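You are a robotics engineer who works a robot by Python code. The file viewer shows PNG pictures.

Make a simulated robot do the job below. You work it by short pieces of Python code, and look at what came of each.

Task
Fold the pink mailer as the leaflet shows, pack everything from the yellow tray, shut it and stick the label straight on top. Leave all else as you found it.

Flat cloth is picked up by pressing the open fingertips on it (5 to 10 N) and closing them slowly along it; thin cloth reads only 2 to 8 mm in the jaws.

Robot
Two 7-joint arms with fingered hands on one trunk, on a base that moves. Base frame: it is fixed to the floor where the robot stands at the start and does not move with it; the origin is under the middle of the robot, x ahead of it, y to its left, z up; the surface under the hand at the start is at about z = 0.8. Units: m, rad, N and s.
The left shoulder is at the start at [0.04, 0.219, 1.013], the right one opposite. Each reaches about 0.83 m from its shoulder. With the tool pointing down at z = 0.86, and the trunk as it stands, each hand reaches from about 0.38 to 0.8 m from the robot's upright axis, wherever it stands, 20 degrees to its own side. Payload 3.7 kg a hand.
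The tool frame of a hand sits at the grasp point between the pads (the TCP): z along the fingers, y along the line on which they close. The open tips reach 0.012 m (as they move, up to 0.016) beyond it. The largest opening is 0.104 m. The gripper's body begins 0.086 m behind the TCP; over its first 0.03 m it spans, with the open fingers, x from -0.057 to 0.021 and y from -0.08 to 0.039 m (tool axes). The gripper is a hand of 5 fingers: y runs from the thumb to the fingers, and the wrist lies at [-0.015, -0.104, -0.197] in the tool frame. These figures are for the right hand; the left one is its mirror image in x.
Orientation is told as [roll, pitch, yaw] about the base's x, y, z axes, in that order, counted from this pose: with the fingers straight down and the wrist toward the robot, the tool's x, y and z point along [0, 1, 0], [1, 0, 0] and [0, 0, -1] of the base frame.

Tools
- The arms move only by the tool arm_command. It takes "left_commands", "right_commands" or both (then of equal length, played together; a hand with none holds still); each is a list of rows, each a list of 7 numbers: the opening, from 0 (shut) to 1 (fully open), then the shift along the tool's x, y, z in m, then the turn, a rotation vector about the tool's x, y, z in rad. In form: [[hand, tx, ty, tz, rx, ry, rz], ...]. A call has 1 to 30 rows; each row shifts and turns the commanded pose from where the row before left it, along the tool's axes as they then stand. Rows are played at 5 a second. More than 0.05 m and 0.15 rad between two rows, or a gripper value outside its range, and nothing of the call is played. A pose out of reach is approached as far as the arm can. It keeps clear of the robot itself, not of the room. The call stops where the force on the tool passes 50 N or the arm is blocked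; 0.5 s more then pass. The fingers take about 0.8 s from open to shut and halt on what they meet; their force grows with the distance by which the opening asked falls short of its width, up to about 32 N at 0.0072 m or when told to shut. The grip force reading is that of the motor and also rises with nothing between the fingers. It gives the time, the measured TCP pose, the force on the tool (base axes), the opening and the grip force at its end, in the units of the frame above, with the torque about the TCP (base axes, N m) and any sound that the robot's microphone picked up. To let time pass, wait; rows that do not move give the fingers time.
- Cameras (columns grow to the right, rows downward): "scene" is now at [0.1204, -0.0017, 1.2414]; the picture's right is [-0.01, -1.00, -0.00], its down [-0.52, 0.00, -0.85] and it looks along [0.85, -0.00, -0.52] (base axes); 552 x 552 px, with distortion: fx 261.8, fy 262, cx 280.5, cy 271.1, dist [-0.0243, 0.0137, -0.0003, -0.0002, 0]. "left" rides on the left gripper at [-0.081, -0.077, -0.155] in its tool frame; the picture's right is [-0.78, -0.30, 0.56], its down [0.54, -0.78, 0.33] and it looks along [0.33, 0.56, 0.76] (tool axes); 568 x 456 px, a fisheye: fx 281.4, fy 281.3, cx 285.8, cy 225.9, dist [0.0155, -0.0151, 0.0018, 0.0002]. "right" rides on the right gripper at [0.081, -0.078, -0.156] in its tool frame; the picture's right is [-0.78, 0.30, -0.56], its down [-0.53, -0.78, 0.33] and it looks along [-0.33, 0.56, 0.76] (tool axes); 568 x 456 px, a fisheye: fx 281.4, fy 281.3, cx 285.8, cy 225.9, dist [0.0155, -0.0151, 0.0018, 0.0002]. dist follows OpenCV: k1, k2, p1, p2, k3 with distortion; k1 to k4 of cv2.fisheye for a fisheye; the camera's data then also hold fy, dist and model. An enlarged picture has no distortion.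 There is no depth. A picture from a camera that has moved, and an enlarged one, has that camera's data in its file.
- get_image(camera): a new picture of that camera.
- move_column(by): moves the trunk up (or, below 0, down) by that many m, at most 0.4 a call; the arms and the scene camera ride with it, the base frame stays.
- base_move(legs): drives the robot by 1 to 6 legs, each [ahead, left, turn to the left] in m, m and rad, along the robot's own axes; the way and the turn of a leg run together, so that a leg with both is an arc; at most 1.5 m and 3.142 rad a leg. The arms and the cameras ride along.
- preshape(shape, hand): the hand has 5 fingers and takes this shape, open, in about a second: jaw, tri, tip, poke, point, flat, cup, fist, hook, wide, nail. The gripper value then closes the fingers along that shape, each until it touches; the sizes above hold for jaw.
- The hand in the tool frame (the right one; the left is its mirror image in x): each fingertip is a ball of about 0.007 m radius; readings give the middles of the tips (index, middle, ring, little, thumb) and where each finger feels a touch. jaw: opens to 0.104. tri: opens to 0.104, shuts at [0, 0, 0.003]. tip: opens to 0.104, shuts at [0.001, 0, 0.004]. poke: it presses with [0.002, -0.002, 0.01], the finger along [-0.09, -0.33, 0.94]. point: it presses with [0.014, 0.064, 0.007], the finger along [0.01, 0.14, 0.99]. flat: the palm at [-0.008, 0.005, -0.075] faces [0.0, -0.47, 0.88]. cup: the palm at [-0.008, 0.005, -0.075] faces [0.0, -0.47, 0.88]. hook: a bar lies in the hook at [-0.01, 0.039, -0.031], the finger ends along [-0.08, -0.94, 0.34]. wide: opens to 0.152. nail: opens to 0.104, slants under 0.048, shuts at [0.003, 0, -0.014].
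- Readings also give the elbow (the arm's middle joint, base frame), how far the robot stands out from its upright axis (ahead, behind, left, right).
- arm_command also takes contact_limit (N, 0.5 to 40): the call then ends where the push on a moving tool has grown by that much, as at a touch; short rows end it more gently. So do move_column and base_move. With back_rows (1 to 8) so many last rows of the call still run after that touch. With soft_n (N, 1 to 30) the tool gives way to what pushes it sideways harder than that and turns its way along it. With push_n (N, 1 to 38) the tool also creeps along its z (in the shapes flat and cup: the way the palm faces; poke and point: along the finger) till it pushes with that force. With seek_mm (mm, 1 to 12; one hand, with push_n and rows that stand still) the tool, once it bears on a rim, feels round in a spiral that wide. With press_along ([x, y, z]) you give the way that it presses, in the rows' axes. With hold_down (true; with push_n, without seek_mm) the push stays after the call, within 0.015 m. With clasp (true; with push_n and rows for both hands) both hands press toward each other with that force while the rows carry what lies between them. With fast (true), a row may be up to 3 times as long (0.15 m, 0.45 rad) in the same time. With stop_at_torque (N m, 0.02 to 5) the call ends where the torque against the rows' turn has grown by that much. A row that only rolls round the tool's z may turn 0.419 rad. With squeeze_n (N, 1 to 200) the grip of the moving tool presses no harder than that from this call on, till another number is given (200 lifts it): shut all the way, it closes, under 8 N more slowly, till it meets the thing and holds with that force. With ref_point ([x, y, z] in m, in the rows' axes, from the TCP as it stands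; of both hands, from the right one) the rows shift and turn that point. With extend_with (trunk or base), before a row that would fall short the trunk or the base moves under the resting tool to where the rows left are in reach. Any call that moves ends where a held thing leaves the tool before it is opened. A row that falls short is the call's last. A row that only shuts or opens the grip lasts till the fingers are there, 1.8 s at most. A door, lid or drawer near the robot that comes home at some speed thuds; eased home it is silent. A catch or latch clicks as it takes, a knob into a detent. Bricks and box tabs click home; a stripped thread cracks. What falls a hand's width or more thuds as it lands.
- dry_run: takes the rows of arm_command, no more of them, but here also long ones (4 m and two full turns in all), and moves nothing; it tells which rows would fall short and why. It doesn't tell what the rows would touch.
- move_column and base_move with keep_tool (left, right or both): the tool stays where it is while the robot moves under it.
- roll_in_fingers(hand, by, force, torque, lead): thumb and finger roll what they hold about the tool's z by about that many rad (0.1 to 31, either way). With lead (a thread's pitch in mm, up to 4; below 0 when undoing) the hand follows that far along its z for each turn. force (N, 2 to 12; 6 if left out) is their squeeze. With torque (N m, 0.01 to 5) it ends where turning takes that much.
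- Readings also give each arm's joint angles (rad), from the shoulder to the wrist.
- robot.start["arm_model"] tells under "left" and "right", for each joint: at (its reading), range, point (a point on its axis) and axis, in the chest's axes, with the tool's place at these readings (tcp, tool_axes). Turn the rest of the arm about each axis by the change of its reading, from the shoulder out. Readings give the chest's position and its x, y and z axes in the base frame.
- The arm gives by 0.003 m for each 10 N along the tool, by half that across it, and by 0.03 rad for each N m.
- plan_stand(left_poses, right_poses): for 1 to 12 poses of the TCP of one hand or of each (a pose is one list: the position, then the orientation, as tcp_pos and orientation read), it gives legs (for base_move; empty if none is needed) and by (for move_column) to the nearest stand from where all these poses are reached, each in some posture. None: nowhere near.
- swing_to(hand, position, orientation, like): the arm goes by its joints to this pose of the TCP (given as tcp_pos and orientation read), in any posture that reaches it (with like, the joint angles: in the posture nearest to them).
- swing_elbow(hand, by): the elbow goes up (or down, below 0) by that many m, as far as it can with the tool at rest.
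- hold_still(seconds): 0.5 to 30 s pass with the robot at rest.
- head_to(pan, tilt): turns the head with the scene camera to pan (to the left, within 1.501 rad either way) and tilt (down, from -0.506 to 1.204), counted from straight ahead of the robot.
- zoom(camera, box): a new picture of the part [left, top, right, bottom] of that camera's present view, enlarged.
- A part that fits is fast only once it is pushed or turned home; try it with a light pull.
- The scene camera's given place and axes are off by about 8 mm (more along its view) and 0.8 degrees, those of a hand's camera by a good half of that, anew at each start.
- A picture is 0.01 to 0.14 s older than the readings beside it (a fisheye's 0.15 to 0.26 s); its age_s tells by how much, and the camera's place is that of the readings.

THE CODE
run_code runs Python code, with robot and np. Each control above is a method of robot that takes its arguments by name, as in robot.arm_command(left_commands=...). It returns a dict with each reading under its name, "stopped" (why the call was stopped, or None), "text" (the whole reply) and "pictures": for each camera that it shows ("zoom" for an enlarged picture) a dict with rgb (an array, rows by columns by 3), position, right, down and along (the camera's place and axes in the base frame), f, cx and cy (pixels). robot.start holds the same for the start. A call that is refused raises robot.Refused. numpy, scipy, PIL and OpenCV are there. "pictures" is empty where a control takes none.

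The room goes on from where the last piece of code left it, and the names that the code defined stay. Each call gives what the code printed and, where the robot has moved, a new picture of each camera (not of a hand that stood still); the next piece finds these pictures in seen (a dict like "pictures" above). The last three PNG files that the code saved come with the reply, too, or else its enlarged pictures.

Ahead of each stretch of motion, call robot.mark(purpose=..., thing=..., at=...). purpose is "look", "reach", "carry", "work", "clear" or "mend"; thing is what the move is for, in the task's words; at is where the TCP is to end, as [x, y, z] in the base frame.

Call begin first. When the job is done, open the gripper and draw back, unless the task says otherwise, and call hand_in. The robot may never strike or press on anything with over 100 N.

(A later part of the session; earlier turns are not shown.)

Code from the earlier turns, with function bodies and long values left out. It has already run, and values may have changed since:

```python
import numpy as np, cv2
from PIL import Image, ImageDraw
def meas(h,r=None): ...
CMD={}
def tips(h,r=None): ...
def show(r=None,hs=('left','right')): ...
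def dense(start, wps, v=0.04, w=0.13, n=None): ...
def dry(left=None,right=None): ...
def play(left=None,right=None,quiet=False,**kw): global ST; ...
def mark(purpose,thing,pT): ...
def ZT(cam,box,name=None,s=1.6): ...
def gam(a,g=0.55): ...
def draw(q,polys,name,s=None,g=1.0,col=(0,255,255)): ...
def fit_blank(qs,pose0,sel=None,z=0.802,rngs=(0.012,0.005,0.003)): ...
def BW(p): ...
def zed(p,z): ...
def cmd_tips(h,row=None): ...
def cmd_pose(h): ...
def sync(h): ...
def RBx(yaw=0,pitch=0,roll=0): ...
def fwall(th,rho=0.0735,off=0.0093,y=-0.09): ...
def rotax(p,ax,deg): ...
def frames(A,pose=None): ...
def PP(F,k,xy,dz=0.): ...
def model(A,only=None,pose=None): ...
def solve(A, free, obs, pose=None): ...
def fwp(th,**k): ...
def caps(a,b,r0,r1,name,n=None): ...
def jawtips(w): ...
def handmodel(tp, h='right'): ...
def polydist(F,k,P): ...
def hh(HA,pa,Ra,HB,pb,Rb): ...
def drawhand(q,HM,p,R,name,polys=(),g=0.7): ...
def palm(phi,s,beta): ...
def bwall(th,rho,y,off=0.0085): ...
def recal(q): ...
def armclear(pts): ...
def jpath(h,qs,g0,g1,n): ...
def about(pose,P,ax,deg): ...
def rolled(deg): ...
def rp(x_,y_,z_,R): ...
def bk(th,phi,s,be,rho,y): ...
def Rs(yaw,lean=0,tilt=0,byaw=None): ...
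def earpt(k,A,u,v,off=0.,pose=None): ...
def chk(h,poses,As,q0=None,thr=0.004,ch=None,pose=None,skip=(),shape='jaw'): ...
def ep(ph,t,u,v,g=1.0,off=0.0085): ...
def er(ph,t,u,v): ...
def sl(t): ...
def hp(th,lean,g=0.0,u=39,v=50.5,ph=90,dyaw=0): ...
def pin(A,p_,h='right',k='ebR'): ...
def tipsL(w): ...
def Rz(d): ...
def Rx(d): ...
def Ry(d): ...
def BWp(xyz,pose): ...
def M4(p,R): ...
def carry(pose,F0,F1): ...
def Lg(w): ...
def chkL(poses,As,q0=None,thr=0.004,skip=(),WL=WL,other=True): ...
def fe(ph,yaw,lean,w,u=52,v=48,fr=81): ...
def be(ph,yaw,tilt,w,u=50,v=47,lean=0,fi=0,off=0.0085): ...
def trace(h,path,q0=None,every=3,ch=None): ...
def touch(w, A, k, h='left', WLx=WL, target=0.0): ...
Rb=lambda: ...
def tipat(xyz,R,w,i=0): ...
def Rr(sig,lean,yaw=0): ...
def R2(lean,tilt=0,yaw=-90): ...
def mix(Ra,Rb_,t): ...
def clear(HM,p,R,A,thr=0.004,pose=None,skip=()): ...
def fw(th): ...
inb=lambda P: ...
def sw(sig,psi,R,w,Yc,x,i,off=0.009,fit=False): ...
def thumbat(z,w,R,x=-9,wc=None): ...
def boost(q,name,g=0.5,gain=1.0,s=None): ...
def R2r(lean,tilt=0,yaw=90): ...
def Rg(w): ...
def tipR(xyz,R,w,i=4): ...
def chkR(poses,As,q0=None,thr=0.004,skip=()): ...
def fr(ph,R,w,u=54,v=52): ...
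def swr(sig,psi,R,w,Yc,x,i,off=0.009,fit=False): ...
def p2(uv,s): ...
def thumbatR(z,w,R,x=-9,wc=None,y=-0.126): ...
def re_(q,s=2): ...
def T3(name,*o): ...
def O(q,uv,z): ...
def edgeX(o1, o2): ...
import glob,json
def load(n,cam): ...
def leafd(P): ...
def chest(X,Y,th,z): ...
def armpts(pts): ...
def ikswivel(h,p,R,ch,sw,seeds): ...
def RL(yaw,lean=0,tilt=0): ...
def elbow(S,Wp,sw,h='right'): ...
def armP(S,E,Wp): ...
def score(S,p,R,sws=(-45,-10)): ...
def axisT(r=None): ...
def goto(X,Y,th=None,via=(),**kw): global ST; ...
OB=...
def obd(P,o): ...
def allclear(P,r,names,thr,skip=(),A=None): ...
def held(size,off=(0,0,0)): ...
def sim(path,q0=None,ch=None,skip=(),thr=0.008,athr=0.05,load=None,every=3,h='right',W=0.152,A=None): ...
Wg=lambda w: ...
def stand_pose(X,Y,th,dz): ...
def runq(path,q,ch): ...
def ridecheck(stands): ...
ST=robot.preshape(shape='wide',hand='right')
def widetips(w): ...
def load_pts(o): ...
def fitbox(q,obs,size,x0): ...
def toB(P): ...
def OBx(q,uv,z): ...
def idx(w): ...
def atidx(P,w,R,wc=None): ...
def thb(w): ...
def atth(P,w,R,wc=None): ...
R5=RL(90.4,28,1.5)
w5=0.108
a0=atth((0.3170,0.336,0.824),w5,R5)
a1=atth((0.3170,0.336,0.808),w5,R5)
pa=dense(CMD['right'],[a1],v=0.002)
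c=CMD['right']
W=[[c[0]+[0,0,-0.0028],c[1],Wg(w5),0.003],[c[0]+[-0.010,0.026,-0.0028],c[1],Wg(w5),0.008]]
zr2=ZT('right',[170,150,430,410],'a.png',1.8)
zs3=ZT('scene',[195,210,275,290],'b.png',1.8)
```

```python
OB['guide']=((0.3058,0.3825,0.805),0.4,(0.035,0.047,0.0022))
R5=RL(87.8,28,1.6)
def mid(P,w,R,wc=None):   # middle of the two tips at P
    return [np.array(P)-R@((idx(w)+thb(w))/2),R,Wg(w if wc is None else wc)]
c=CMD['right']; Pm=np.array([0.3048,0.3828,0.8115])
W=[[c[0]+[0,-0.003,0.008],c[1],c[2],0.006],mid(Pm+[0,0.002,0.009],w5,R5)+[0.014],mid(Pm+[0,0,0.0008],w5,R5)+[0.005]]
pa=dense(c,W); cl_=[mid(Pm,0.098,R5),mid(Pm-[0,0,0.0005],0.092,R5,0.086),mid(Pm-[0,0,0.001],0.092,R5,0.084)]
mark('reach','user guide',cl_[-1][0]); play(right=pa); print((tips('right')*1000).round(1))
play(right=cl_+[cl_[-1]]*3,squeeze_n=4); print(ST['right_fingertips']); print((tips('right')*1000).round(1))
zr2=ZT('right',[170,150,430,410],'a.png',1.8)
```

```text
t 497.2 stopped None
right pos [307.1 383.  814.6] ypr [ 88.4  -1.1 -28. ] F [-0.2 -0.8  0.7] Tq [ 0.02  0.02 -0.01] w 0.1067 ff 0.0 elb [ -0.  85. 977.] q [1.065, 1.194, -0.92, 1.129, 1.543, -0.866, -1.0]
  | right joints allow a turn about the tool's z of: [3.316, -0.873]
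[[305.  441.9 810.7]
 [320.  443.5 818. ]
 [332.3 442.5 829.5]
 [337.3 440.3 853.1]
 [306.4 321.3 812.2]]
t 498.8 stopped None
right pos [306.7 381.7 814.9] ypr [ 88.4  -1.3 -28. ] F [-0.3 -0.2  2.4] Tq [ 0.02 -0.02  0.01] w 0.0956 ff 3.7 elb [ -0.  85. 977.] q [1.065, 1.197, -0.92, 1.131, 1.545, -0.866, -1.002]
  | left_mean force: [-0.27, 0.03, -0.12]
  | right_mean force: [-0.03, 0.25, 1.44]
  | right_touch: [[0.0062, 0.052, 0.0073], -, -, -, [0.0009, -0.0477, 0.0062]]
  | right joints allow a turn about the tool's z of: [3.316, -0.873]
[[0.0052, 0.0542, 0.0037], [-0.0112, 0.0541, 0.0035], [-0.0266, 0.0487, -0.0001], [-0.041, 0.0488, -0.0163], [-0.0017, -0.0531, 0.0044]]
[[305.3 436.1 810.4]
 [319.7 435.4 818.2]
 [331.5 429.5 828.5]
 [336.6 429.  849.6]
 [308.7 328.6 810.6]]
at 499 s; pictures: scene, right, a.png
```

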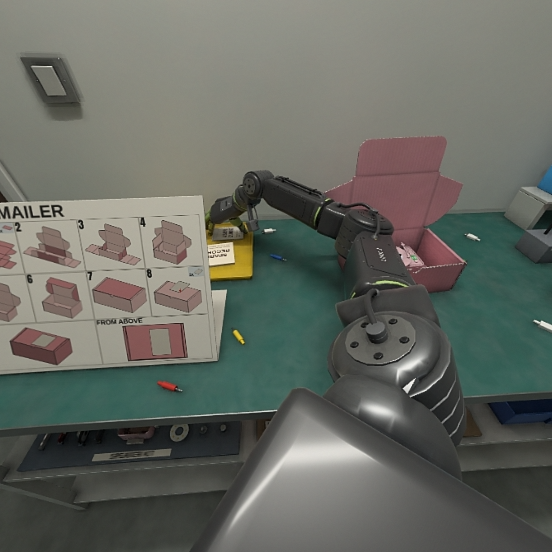

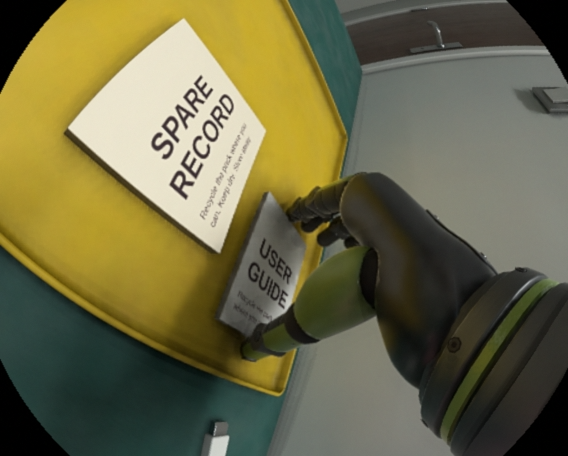

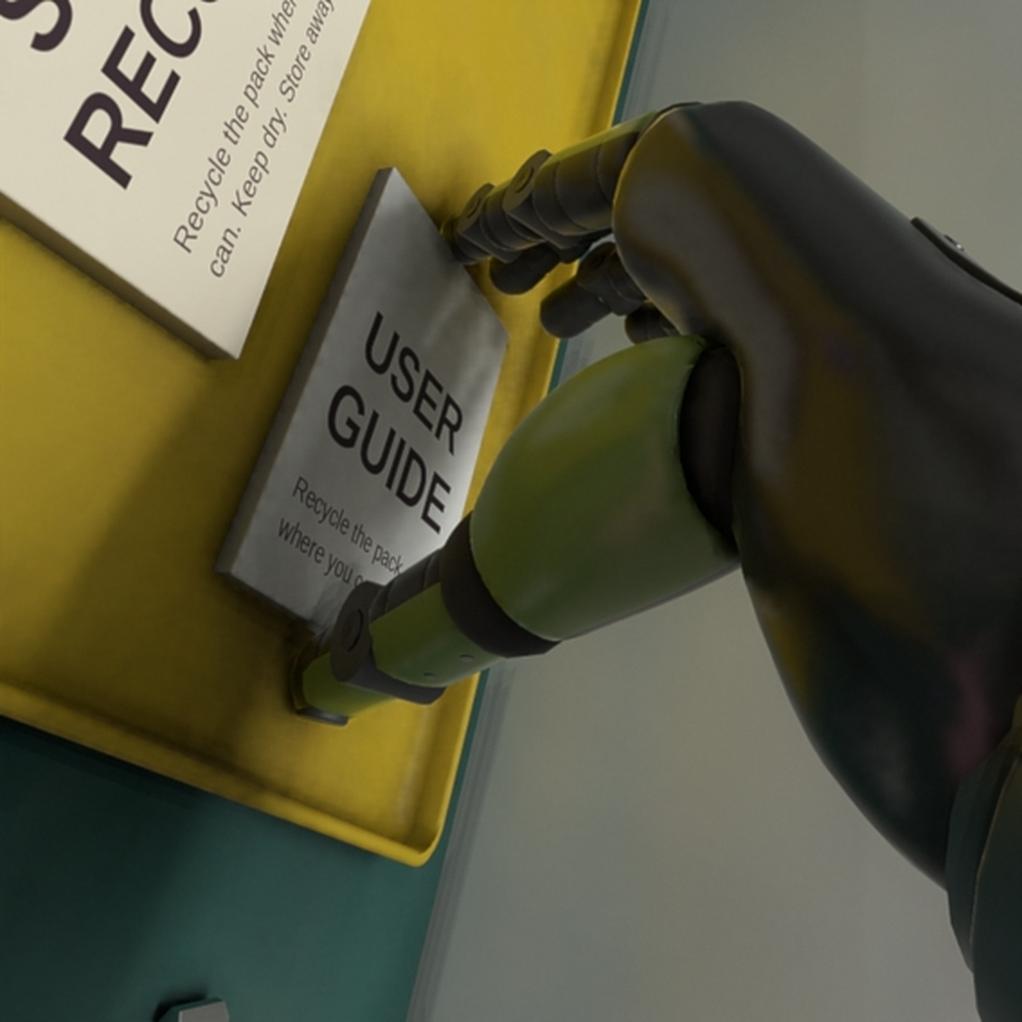

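```python
c=CMD['right']; g=c[2]; gc=np.array([0.3058,0.3825,0.805]); rc=np.array([0.1975,0.4062,0.805])
def mv(d,yaw,dz): return [gc+d+[0,0,dz]+Rz(yaw)@(c[0]-gc),Rz(yaw)@c[1],g]
D=rc-gc
W=[mv(0*D,0,0.008)+[0.007],mv(0.12*D,0.7,0.018)+[0.016],mv(0.55*D,3.4,0.020)+[0.03],mv(0.95*D,5.7,0.016)+[0.03],mv(D,5.9,0.008)+[0.009]]
pa=dense(c,W); print(len(pa))
q=sim(pa,every=3,thr=0.004,athr=0.02,skip=('table','guide'))
mark('carry','user guide',pa[-1][0]); play(right=pa); print((tips('right')*1000).round(1))
zr2=ZT('right',[150,130,430,410],'a.png',1.8)
```

```text
7
0 [306 383 821] [ 1.07  1.19 -0.92  1.13  1.54 -0.88 -1.  ] e0 [  1  86 978]  {'wL': 'fore 15'} 
1 [299 384 830] [ 1.08  1.21 -0.92  1.17  1.54 -0.89 -0.97] e0 [  1  81 981]  {'wL': 'fore 16'} 
3 [251 395 835] [ 1.04  1.3  -0.94  1.41  1.5  -0.86 -0.82] e0 [ -7  55 989]   
6 [198 407 823] [ 0.98  1.37 -0.97  1.63  1.43 -0.79 -0.66] e0 [-15  35 995] {'record': 'index3 2'}  
t 499.9 stopped stopped in row 4 (right hand): the held thing left the tool; the commanded pose is now the measured one
right pos [299.3 385.7 829.1] ypr [ 89.   -1.3 -27.8] F [0.7 0.1 0.3] Tq [-0.03 -0.01 -0.01] w 0.0865 ff 3.9 elb [  1.  82. 979.] q [1.075, 1.213, -0.904, 1.18, 1.527, -0.895, -0.963]
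  | right joints allow a turn about the tool's z of: [3.316, -0.873]
  | stopped in row 4 (right hand): the held thing left the tool; the commanded pose is now the measured one
[[296.8 434.6 823.8]
 [311.6 435.7 831.8]
 [323.4 434.5 843.2]
 [330.9 434.2 864. ]
 [300.6 335.9 824.7]]
at 500 s; pictures: scene, right, a.png
```

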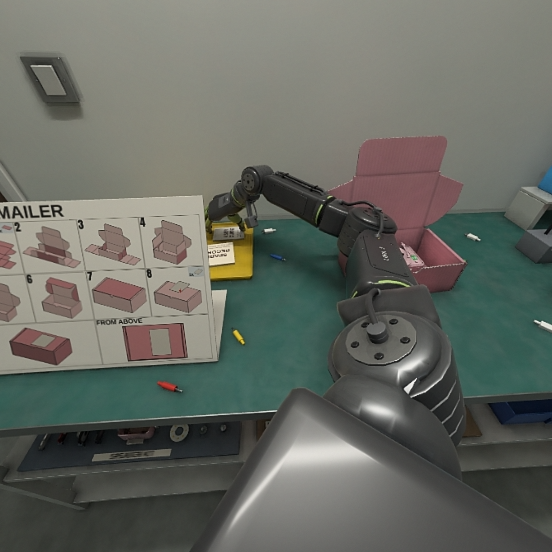

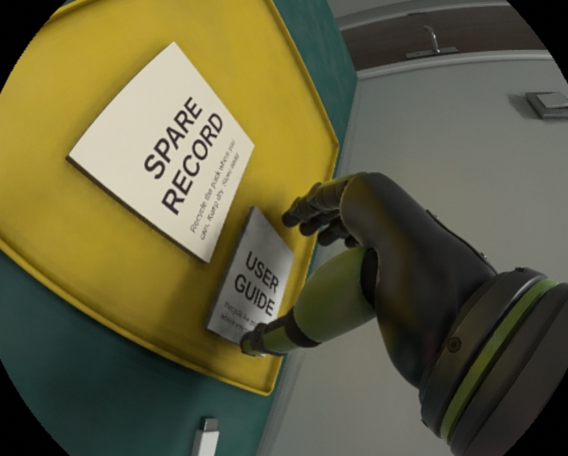

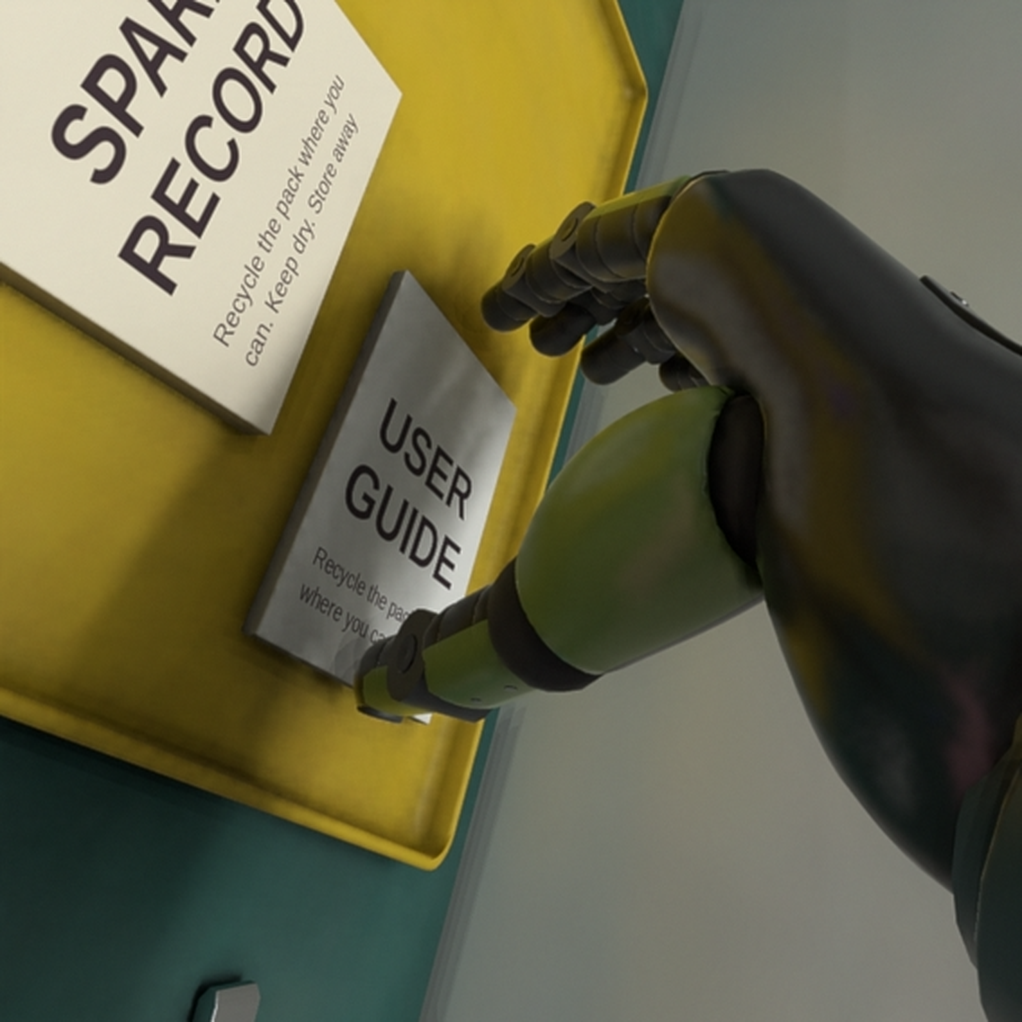

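```python
print([O(zr2,u,0.8075).tolist() for u in ((405,270),(515,408),(428,724),(255,637))])
fs=sorted(glob.glob('pics/*_right.png')+glob.glob('pics/*_left.png'))
fs=[f for f in fs if 40<int(f[5:8])<330]
print(len(fs))
sheet=Image.new('RGB',(10*190,int(np.ceil(len(fs)/10))*153)); d=ImageDraw.Draw(sheet)
for i,f in enumerate(fs):
    sheet.paste(Image.open(f).resize((190,153)),((i%10)*190,(i//10)*153)); d.text(((i%10)*190+2,(i//10)*153+2),f[5:10],fill=(255,255,0))
sheet.save('a.png'); print(sheet.size)
```

```text
[[267.8, 424.4, 807.5], [336.2, 426.4, 807.5], [339.6, 333.4, 807.5], [270.7, 331.3, 807.5]]
200
(1900, 3060)
at 500 s; pictures: none, as the robot has not moved
```

View /workdir/runs/start0/a.png

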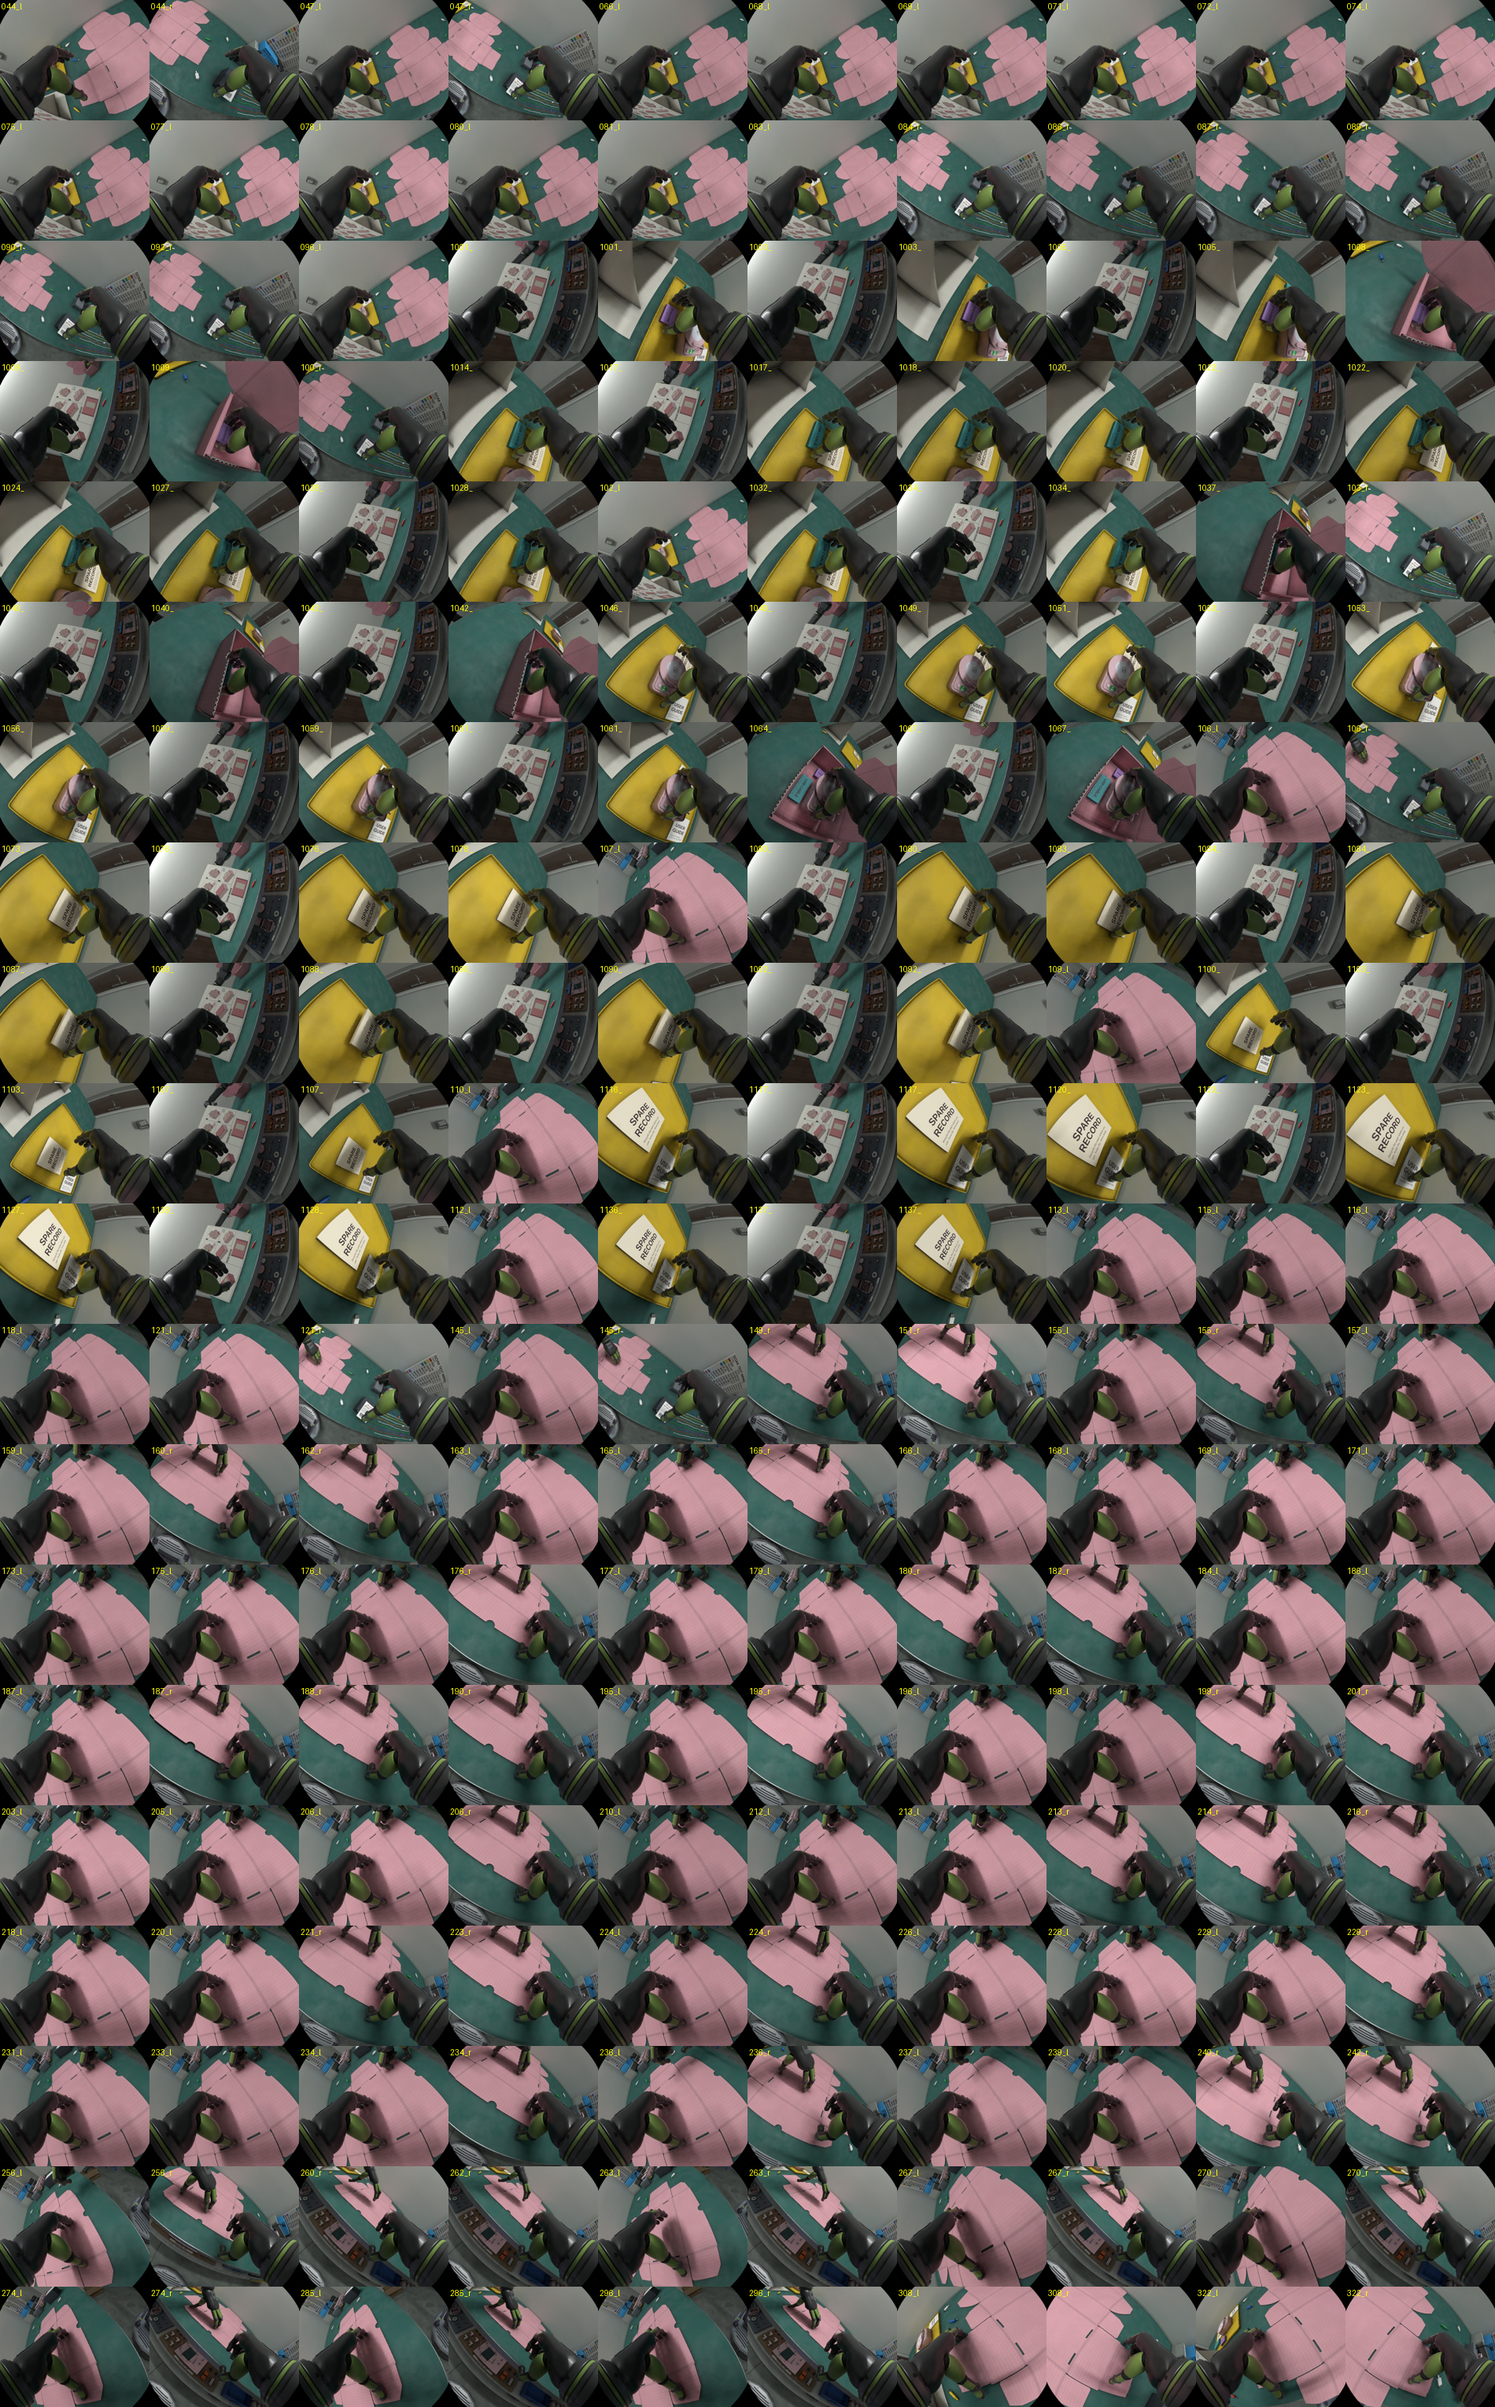

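```python
fs=[f for f in sorted(glob.glob('pics/*_zoom.png')) if len(f.split('/')[1].split('_')[0])==3 and 148<int(f[5:8])<236]
print(fs)
sheet=Image.new('RGB',(5*380,int(np.ceil(len(fs)/5))*380)); d=ImageDraw.Draw(sheet)
for i,f in enumerate(fs):
    sheet.paste(Image.fromarray(gam(np.array(Image.open(f).convert('RGB')),0.65)).resize((380,380)),((i%5)*380,(i//5)*380)); d.text(((i%5)*380+2,(i//5)*380+2),f[5:8],fill=(255,255,0))
sheet.save('b.png'); print(sheet.size)
```

```text
['pics/150_zoom.png', 'pics/153_zoom.png', 'pics/156_zoom.png', 'pics/158_zoom.png', 'pics/161_zoom.png', 'pics/167_zoom.png', 'pics/170_zoom.png', 'pics/174_zoom.png', 'pics/178_zoom.png', 'pics/181_zoom.png', 'pics/185_zoom.png', 'pics/189_zoom.png', 'pics/192_zoom.png', 'pics/197_zoom.png', 'pics/200_zoom.png', 'pics/204_zoom.png', 'pics/211_zoom.png', 'pics/215_zoom.png', 'pics/219_zoom.png', 'pics/222_zoom.png', 'pics/227_zoom.png', 'pics/232_zoom.png']
(1900, 1900)
at 500 s; pictures: b.png
```

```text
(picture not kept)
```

View /workdir/runs/start0/b.png

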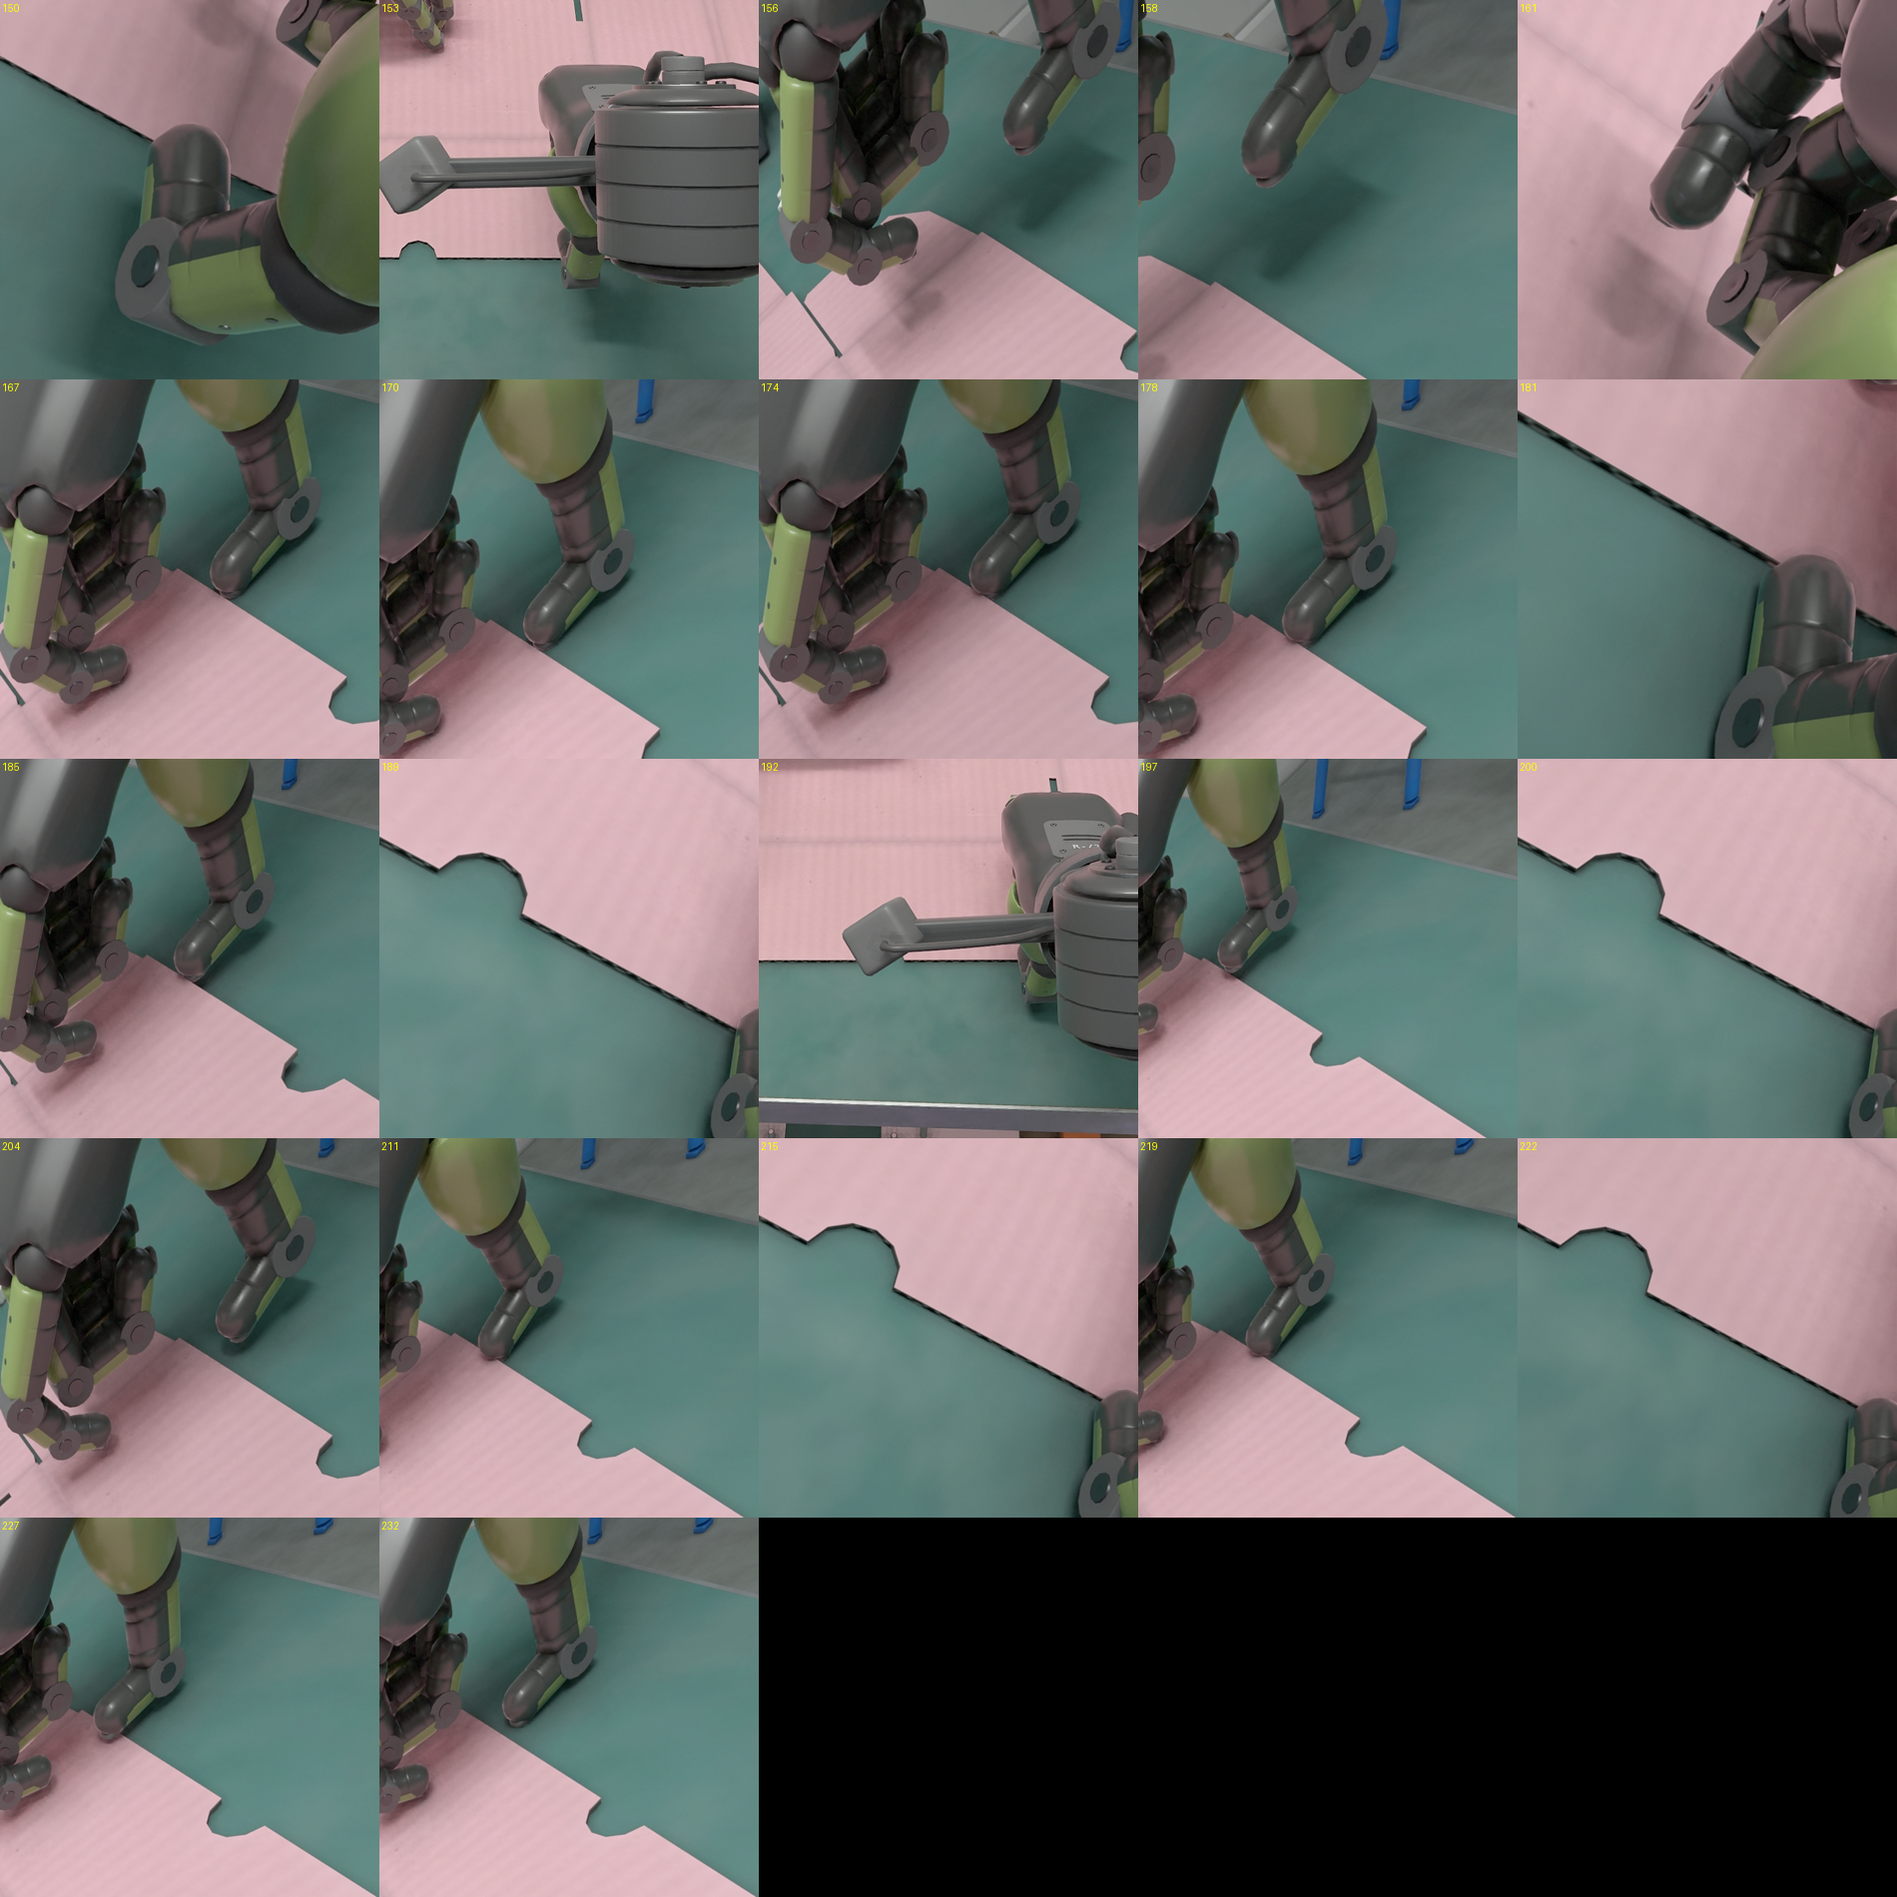

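```python
OB['guide']=((0.3036,0.3789,0.805),1.7,(0.035,0.047,0.0022))
R6=RL(90,17,2.5); w6=0.104
CMD['right'][2]=Wg(0.086)
b0=atth((0.203,0.380,0.826),w6,R6); b1=atth((0.203,0.380,0.812),w6,R6); b2=atth((0.217,0.470,0.816),w6,R6)
pa=dense(CMD['right'],[[CMD['right'][0]+[-0.04,0.018,0.008],RL(90,23,2),Wg(0.098)],b0+[0.03]],v=0.03)
q=sim(pa+[b1,b2],every=2,thr=0.012,athr=0.03,skip=('table','record','guide')); print((b1[0]+widetips(w6)@R6.T).round(4))
t=dry(right=pa+[b1,b2]); print(t[:40]); assert t.startswith('every')
```

```text
0 [273 396 836] [ 1.08  1.22 -0.91  1.25  1.54 -0.94 -0.9 ] e0 [  1  77 983]  {'wL': 'fore 24'} 
2 [225 423 836] [ 1.08  1.22 -0.92  1.38  1.53 -0.98 -0.73] e0 [  1  77 983]   
4 [202 439 817] [ 1.05  1.21 -0.94  1.43  1.51 -0.95 -0.65] e0 [  1  81 976]   
5 [216 529 821] [ 1.22  0.91 -1.    1.14  1.4  -1.01 -0.67] e0 [ 11 175 968]   
[[0.1961 0.4979 0.8141]
 [0.2125 0.498  0.8186]
 [0.2271 0.4988 0.8273]
 [0.2359 0.495  0.8497]
 [0.203  0.379  0.8119]]
every row is in reach
right fingertips a
at 500 s; pictures: scene
```

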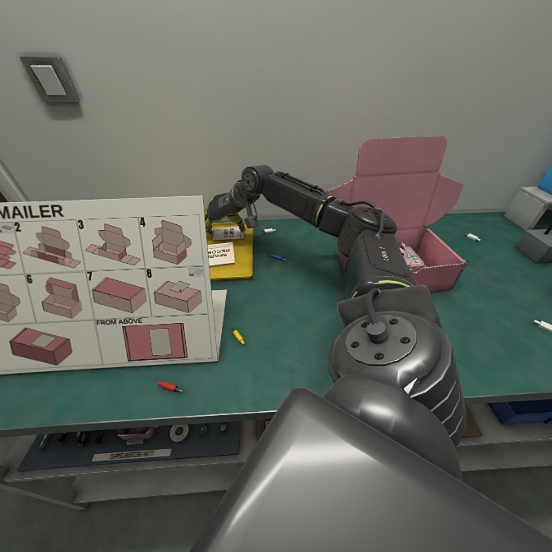

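```python
import inspect, time
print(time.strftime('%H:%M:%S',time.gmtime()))
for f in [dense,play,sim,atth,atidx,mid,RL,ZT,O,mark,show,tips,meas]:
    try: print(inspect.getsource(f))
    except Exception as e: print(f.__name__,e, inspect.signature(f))
print(b0,b1,b2)
print(len(pa), pa[0], pa[-1])
show()
q=ZT('scene',[195,210,275,290],'t0',1)
```

```text
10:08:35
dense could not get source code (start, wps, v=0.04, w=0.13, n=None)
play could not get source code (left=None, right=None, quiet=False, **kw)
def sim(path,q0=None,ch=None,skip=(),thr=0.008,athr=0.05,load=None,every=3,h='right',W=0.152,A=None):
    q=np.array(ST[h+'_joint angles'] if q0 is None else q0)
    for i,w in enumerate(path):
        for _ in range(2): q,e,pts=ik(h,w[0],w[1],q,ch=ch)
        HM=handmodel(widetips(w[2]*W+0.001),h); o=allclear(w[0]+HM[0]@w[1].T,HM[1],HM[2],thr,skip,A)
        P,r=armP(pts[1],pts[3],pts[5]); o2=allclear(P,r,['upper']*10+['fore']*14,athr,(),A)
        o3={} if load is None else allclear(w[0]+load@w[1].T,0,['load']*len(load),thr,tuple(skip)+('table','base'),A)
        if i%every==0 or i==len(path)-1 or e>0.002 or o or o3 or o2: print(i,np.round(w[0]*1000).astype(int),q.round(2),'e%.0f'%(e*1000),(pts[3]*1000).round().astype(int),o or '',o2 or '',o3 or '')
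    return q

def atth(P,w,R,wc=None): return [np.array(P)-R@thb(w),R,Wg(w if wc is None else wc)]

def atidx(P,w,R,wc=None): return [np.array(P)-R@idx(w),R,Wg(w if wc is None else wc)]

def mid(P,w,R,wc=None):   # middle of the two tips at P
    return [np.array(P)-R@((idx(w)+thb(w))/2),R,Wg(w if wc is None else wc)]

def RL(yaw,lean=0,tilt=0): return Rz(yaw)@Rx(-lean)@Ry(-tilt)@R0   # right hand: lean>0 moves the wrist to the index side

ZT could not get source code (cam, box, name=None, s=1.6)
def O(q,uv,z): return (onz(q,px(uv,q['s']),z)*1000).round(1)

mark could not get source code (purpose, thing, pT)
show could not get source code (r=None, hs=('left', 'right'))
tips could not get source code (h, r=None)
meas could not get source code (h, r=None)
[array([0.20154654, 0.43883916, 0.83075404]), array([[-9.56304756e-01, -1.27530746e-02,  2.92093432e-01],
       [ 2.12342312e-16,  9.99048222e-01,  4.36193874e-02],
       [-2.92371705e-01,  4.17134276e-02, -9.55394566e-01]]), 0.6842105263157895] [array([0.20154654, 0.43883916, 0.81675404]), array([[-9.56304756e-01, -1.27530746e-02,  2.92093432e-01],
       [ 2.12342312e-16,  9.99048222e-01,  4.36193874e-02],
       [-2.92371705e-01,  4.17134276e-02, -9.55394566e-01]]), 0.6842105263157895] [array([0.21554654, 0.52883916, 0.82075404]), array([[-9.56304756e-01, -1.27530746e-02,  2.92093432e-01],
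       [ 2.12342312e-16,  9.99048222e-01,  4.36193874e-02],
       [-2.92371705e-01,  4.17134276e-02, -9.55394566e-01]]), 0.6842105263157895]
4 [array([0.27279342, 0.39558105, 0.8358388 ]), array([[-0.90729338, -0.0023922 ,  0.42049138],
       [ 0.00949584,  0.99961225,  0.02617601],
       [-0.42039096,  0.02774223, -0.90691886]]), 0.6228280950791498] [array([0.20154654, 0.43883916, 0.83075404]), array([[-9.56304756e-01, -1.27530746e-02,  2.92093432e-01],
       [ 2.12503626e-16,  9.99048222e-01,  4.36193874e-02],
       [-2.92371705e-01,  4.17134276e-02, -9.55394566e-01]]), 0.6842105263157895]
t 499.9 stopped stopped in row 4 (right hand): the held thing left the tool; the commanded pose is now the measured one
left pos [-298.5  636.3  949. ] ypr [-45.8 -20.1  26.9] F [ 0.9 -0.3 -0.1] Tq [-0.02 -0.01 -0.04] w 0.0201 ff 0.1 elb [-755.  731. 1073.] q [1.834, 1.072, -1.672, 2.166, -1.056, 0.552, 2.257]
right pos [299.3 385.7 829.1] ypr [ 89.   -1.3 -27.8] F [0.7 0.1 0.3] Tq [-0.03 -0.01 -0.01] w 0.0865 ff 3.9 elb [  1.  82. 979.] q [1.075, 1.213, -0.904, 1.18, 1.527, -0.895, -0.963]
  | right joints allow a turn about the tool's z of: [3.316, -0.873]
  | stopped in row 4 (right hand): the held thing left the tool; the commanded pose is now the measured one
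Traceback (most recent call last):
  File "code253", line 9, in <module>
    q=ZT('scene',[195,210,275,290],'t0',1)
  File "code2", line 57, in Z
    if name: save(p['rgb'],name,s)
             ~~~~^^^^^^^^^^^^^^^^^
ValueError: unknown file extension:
at 500 s; pictures: 1140_zoom.png
```

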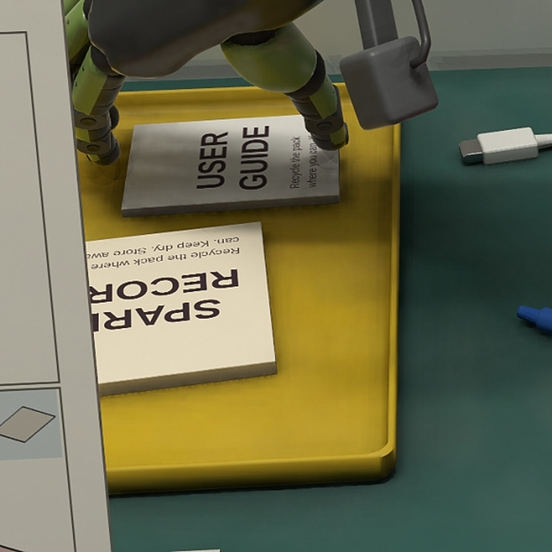

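```python
mark('mend','spare record',b1[0])
r=play(None,pa)
p1=dense(CMD['right'],[[b1[0]+np.array([0,0,-0.003]),b1[1],b1[2]]],0.004,0.1)
r=play(None,p1,contact_limit=1.6)
print(tips('right'))
```

```text
t 501.2 stopped None
right pos [201.1 438.1 829.6] ypr [ 90.6  -2.2 -17.1] F [-0.   0.9 -0.2] Tq [-0.    0.03 -0.01] w 0.1018 ff 0.0 elb [  2.  81. 977.] q [1.059, 1.21, -0.906, 1.44, 1.501, -0.995, -0.642]
  | right joints allow a turn about the tool's z of: [3.84, -1.571]
t 502.8 stopped stopped in row 5 (right hand): the force on the tool changed by as much as was asked; the commanded pose now lies on the row's line, as far along as the tool got
right pos [201.4 438.  822.7] ypr [ 90.6  -2.3 -17. ] F [-0.3 -0.2  1.5] Tq [-0.06 -0.01  0.  ] w 0.1009 ff 0.1 elb [ -4.  82. 975.] q [1.042, 1.206, -0.906, 1.435, 1.499, -0.977, -0.648]
  | right_touch: [-, -, -, -, [0.0017, -0.0597, 0.0078]]
  | right joints allow a turn about the tool's z of: [3.84, -1.571]
  | stopped in row 5 (right hand): the force on the tool changed by as much as was asked; the commanded pose now lies on the row's line, as far along as the tool got
[[0.19607427 0.49270184 0.81988036]
 [0.21217281 0.49631324 0.82401857]
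 [0.2270025  0.49691565 0.8329761 ]
 [0.23670393 0.49431296 0.85561166]
 [0.20231065 0.37810102 0.81912485]]
at 503 s; pictures: scene, right
```

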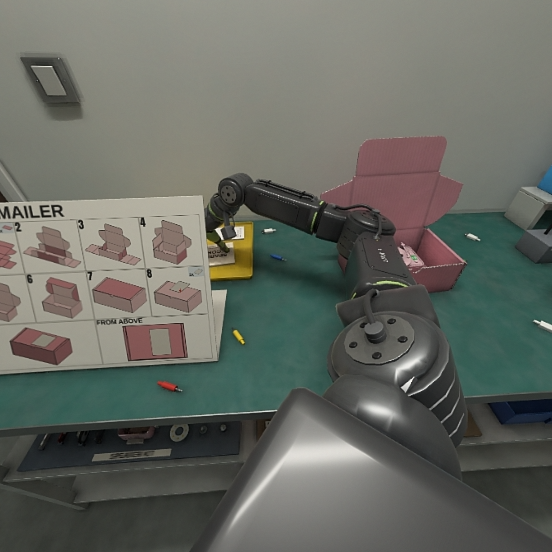

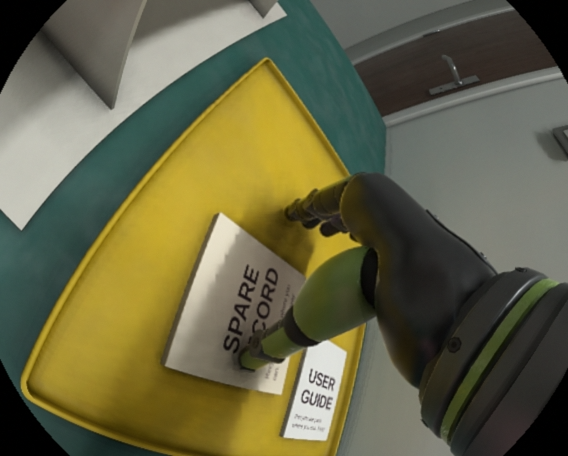

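```python
p,R,g=CMD['right']
print(p, R.T@(tips('right')[4]-meas('right')[0]))
tgt=[p+np.array([0.014,0.090,0]),R,g]
mark('work','spare record',tgt[0])
pd=dense(CMD['right'],[tgt],0.015,0.1)
r=play(None,pd,push_n=3,press_along=list(map(float,R.T@np.array([0,0,-1.]))))
print(tips('right'))
```

```text
[0.20134486 0.43902598 0.82134298] [ 0.00016748 -0.06000236  0.0010674 ]
t 504.7 stopped None
right pos [215.9 529.8 819.1] ypr [ 90.7  -2.  -17. ] F [ 0.9 -0.1  0. ] Tq [0.01 0.01 0.02] w 0.0981 ff 0.1 elb [  8. 176. 959.] q [1.183, 0.904, -0.937, 1.141, 1.365, -1.031, -0.668]
  | right joints allow a turn about the tool's z of: [2.793, -0.698]
[[0.21048634 0.58444607 0.81601136]
 [0.226585   0.58809484 0.8201162 ]
 [0.24142247 0.58875747 0.82905658]
 [0.25114787 0.5862783  0.85169571]
 [0.21636762 0.4734124  0.81393446]]
at 505 s; pictures: scene, right
```

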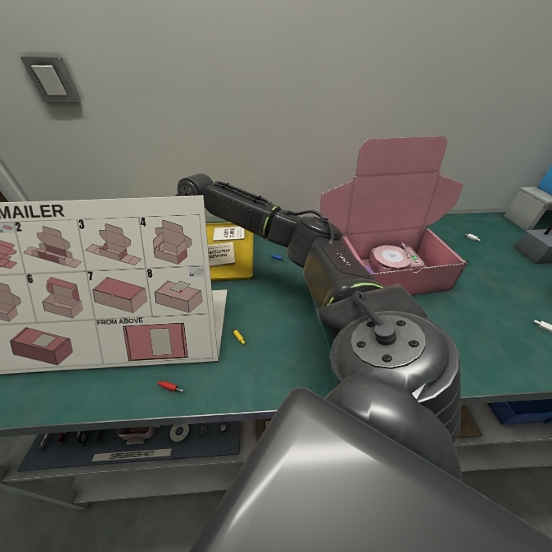

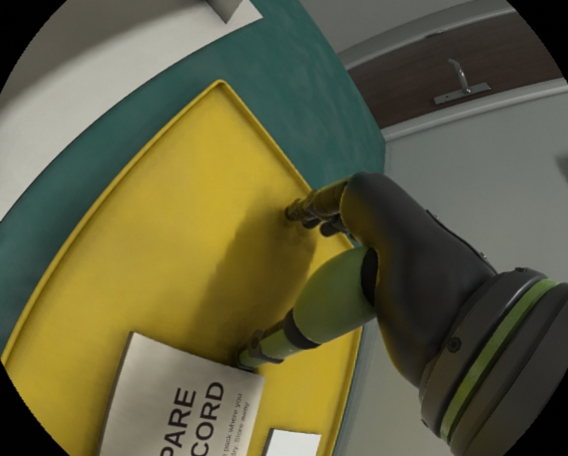

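```python
qs=ZT('scene',[195,210,275,290],'t0.png',1.6)
qr=ZT('right',[60,220,360,456],'t1.png',1.6)
print(qs['rgb'].shape, qr['rgb'].shape)
```

```text
(552, 552, 3) (568, 568, 3)
at 505 s; pictures: t0.png, t1.png
```

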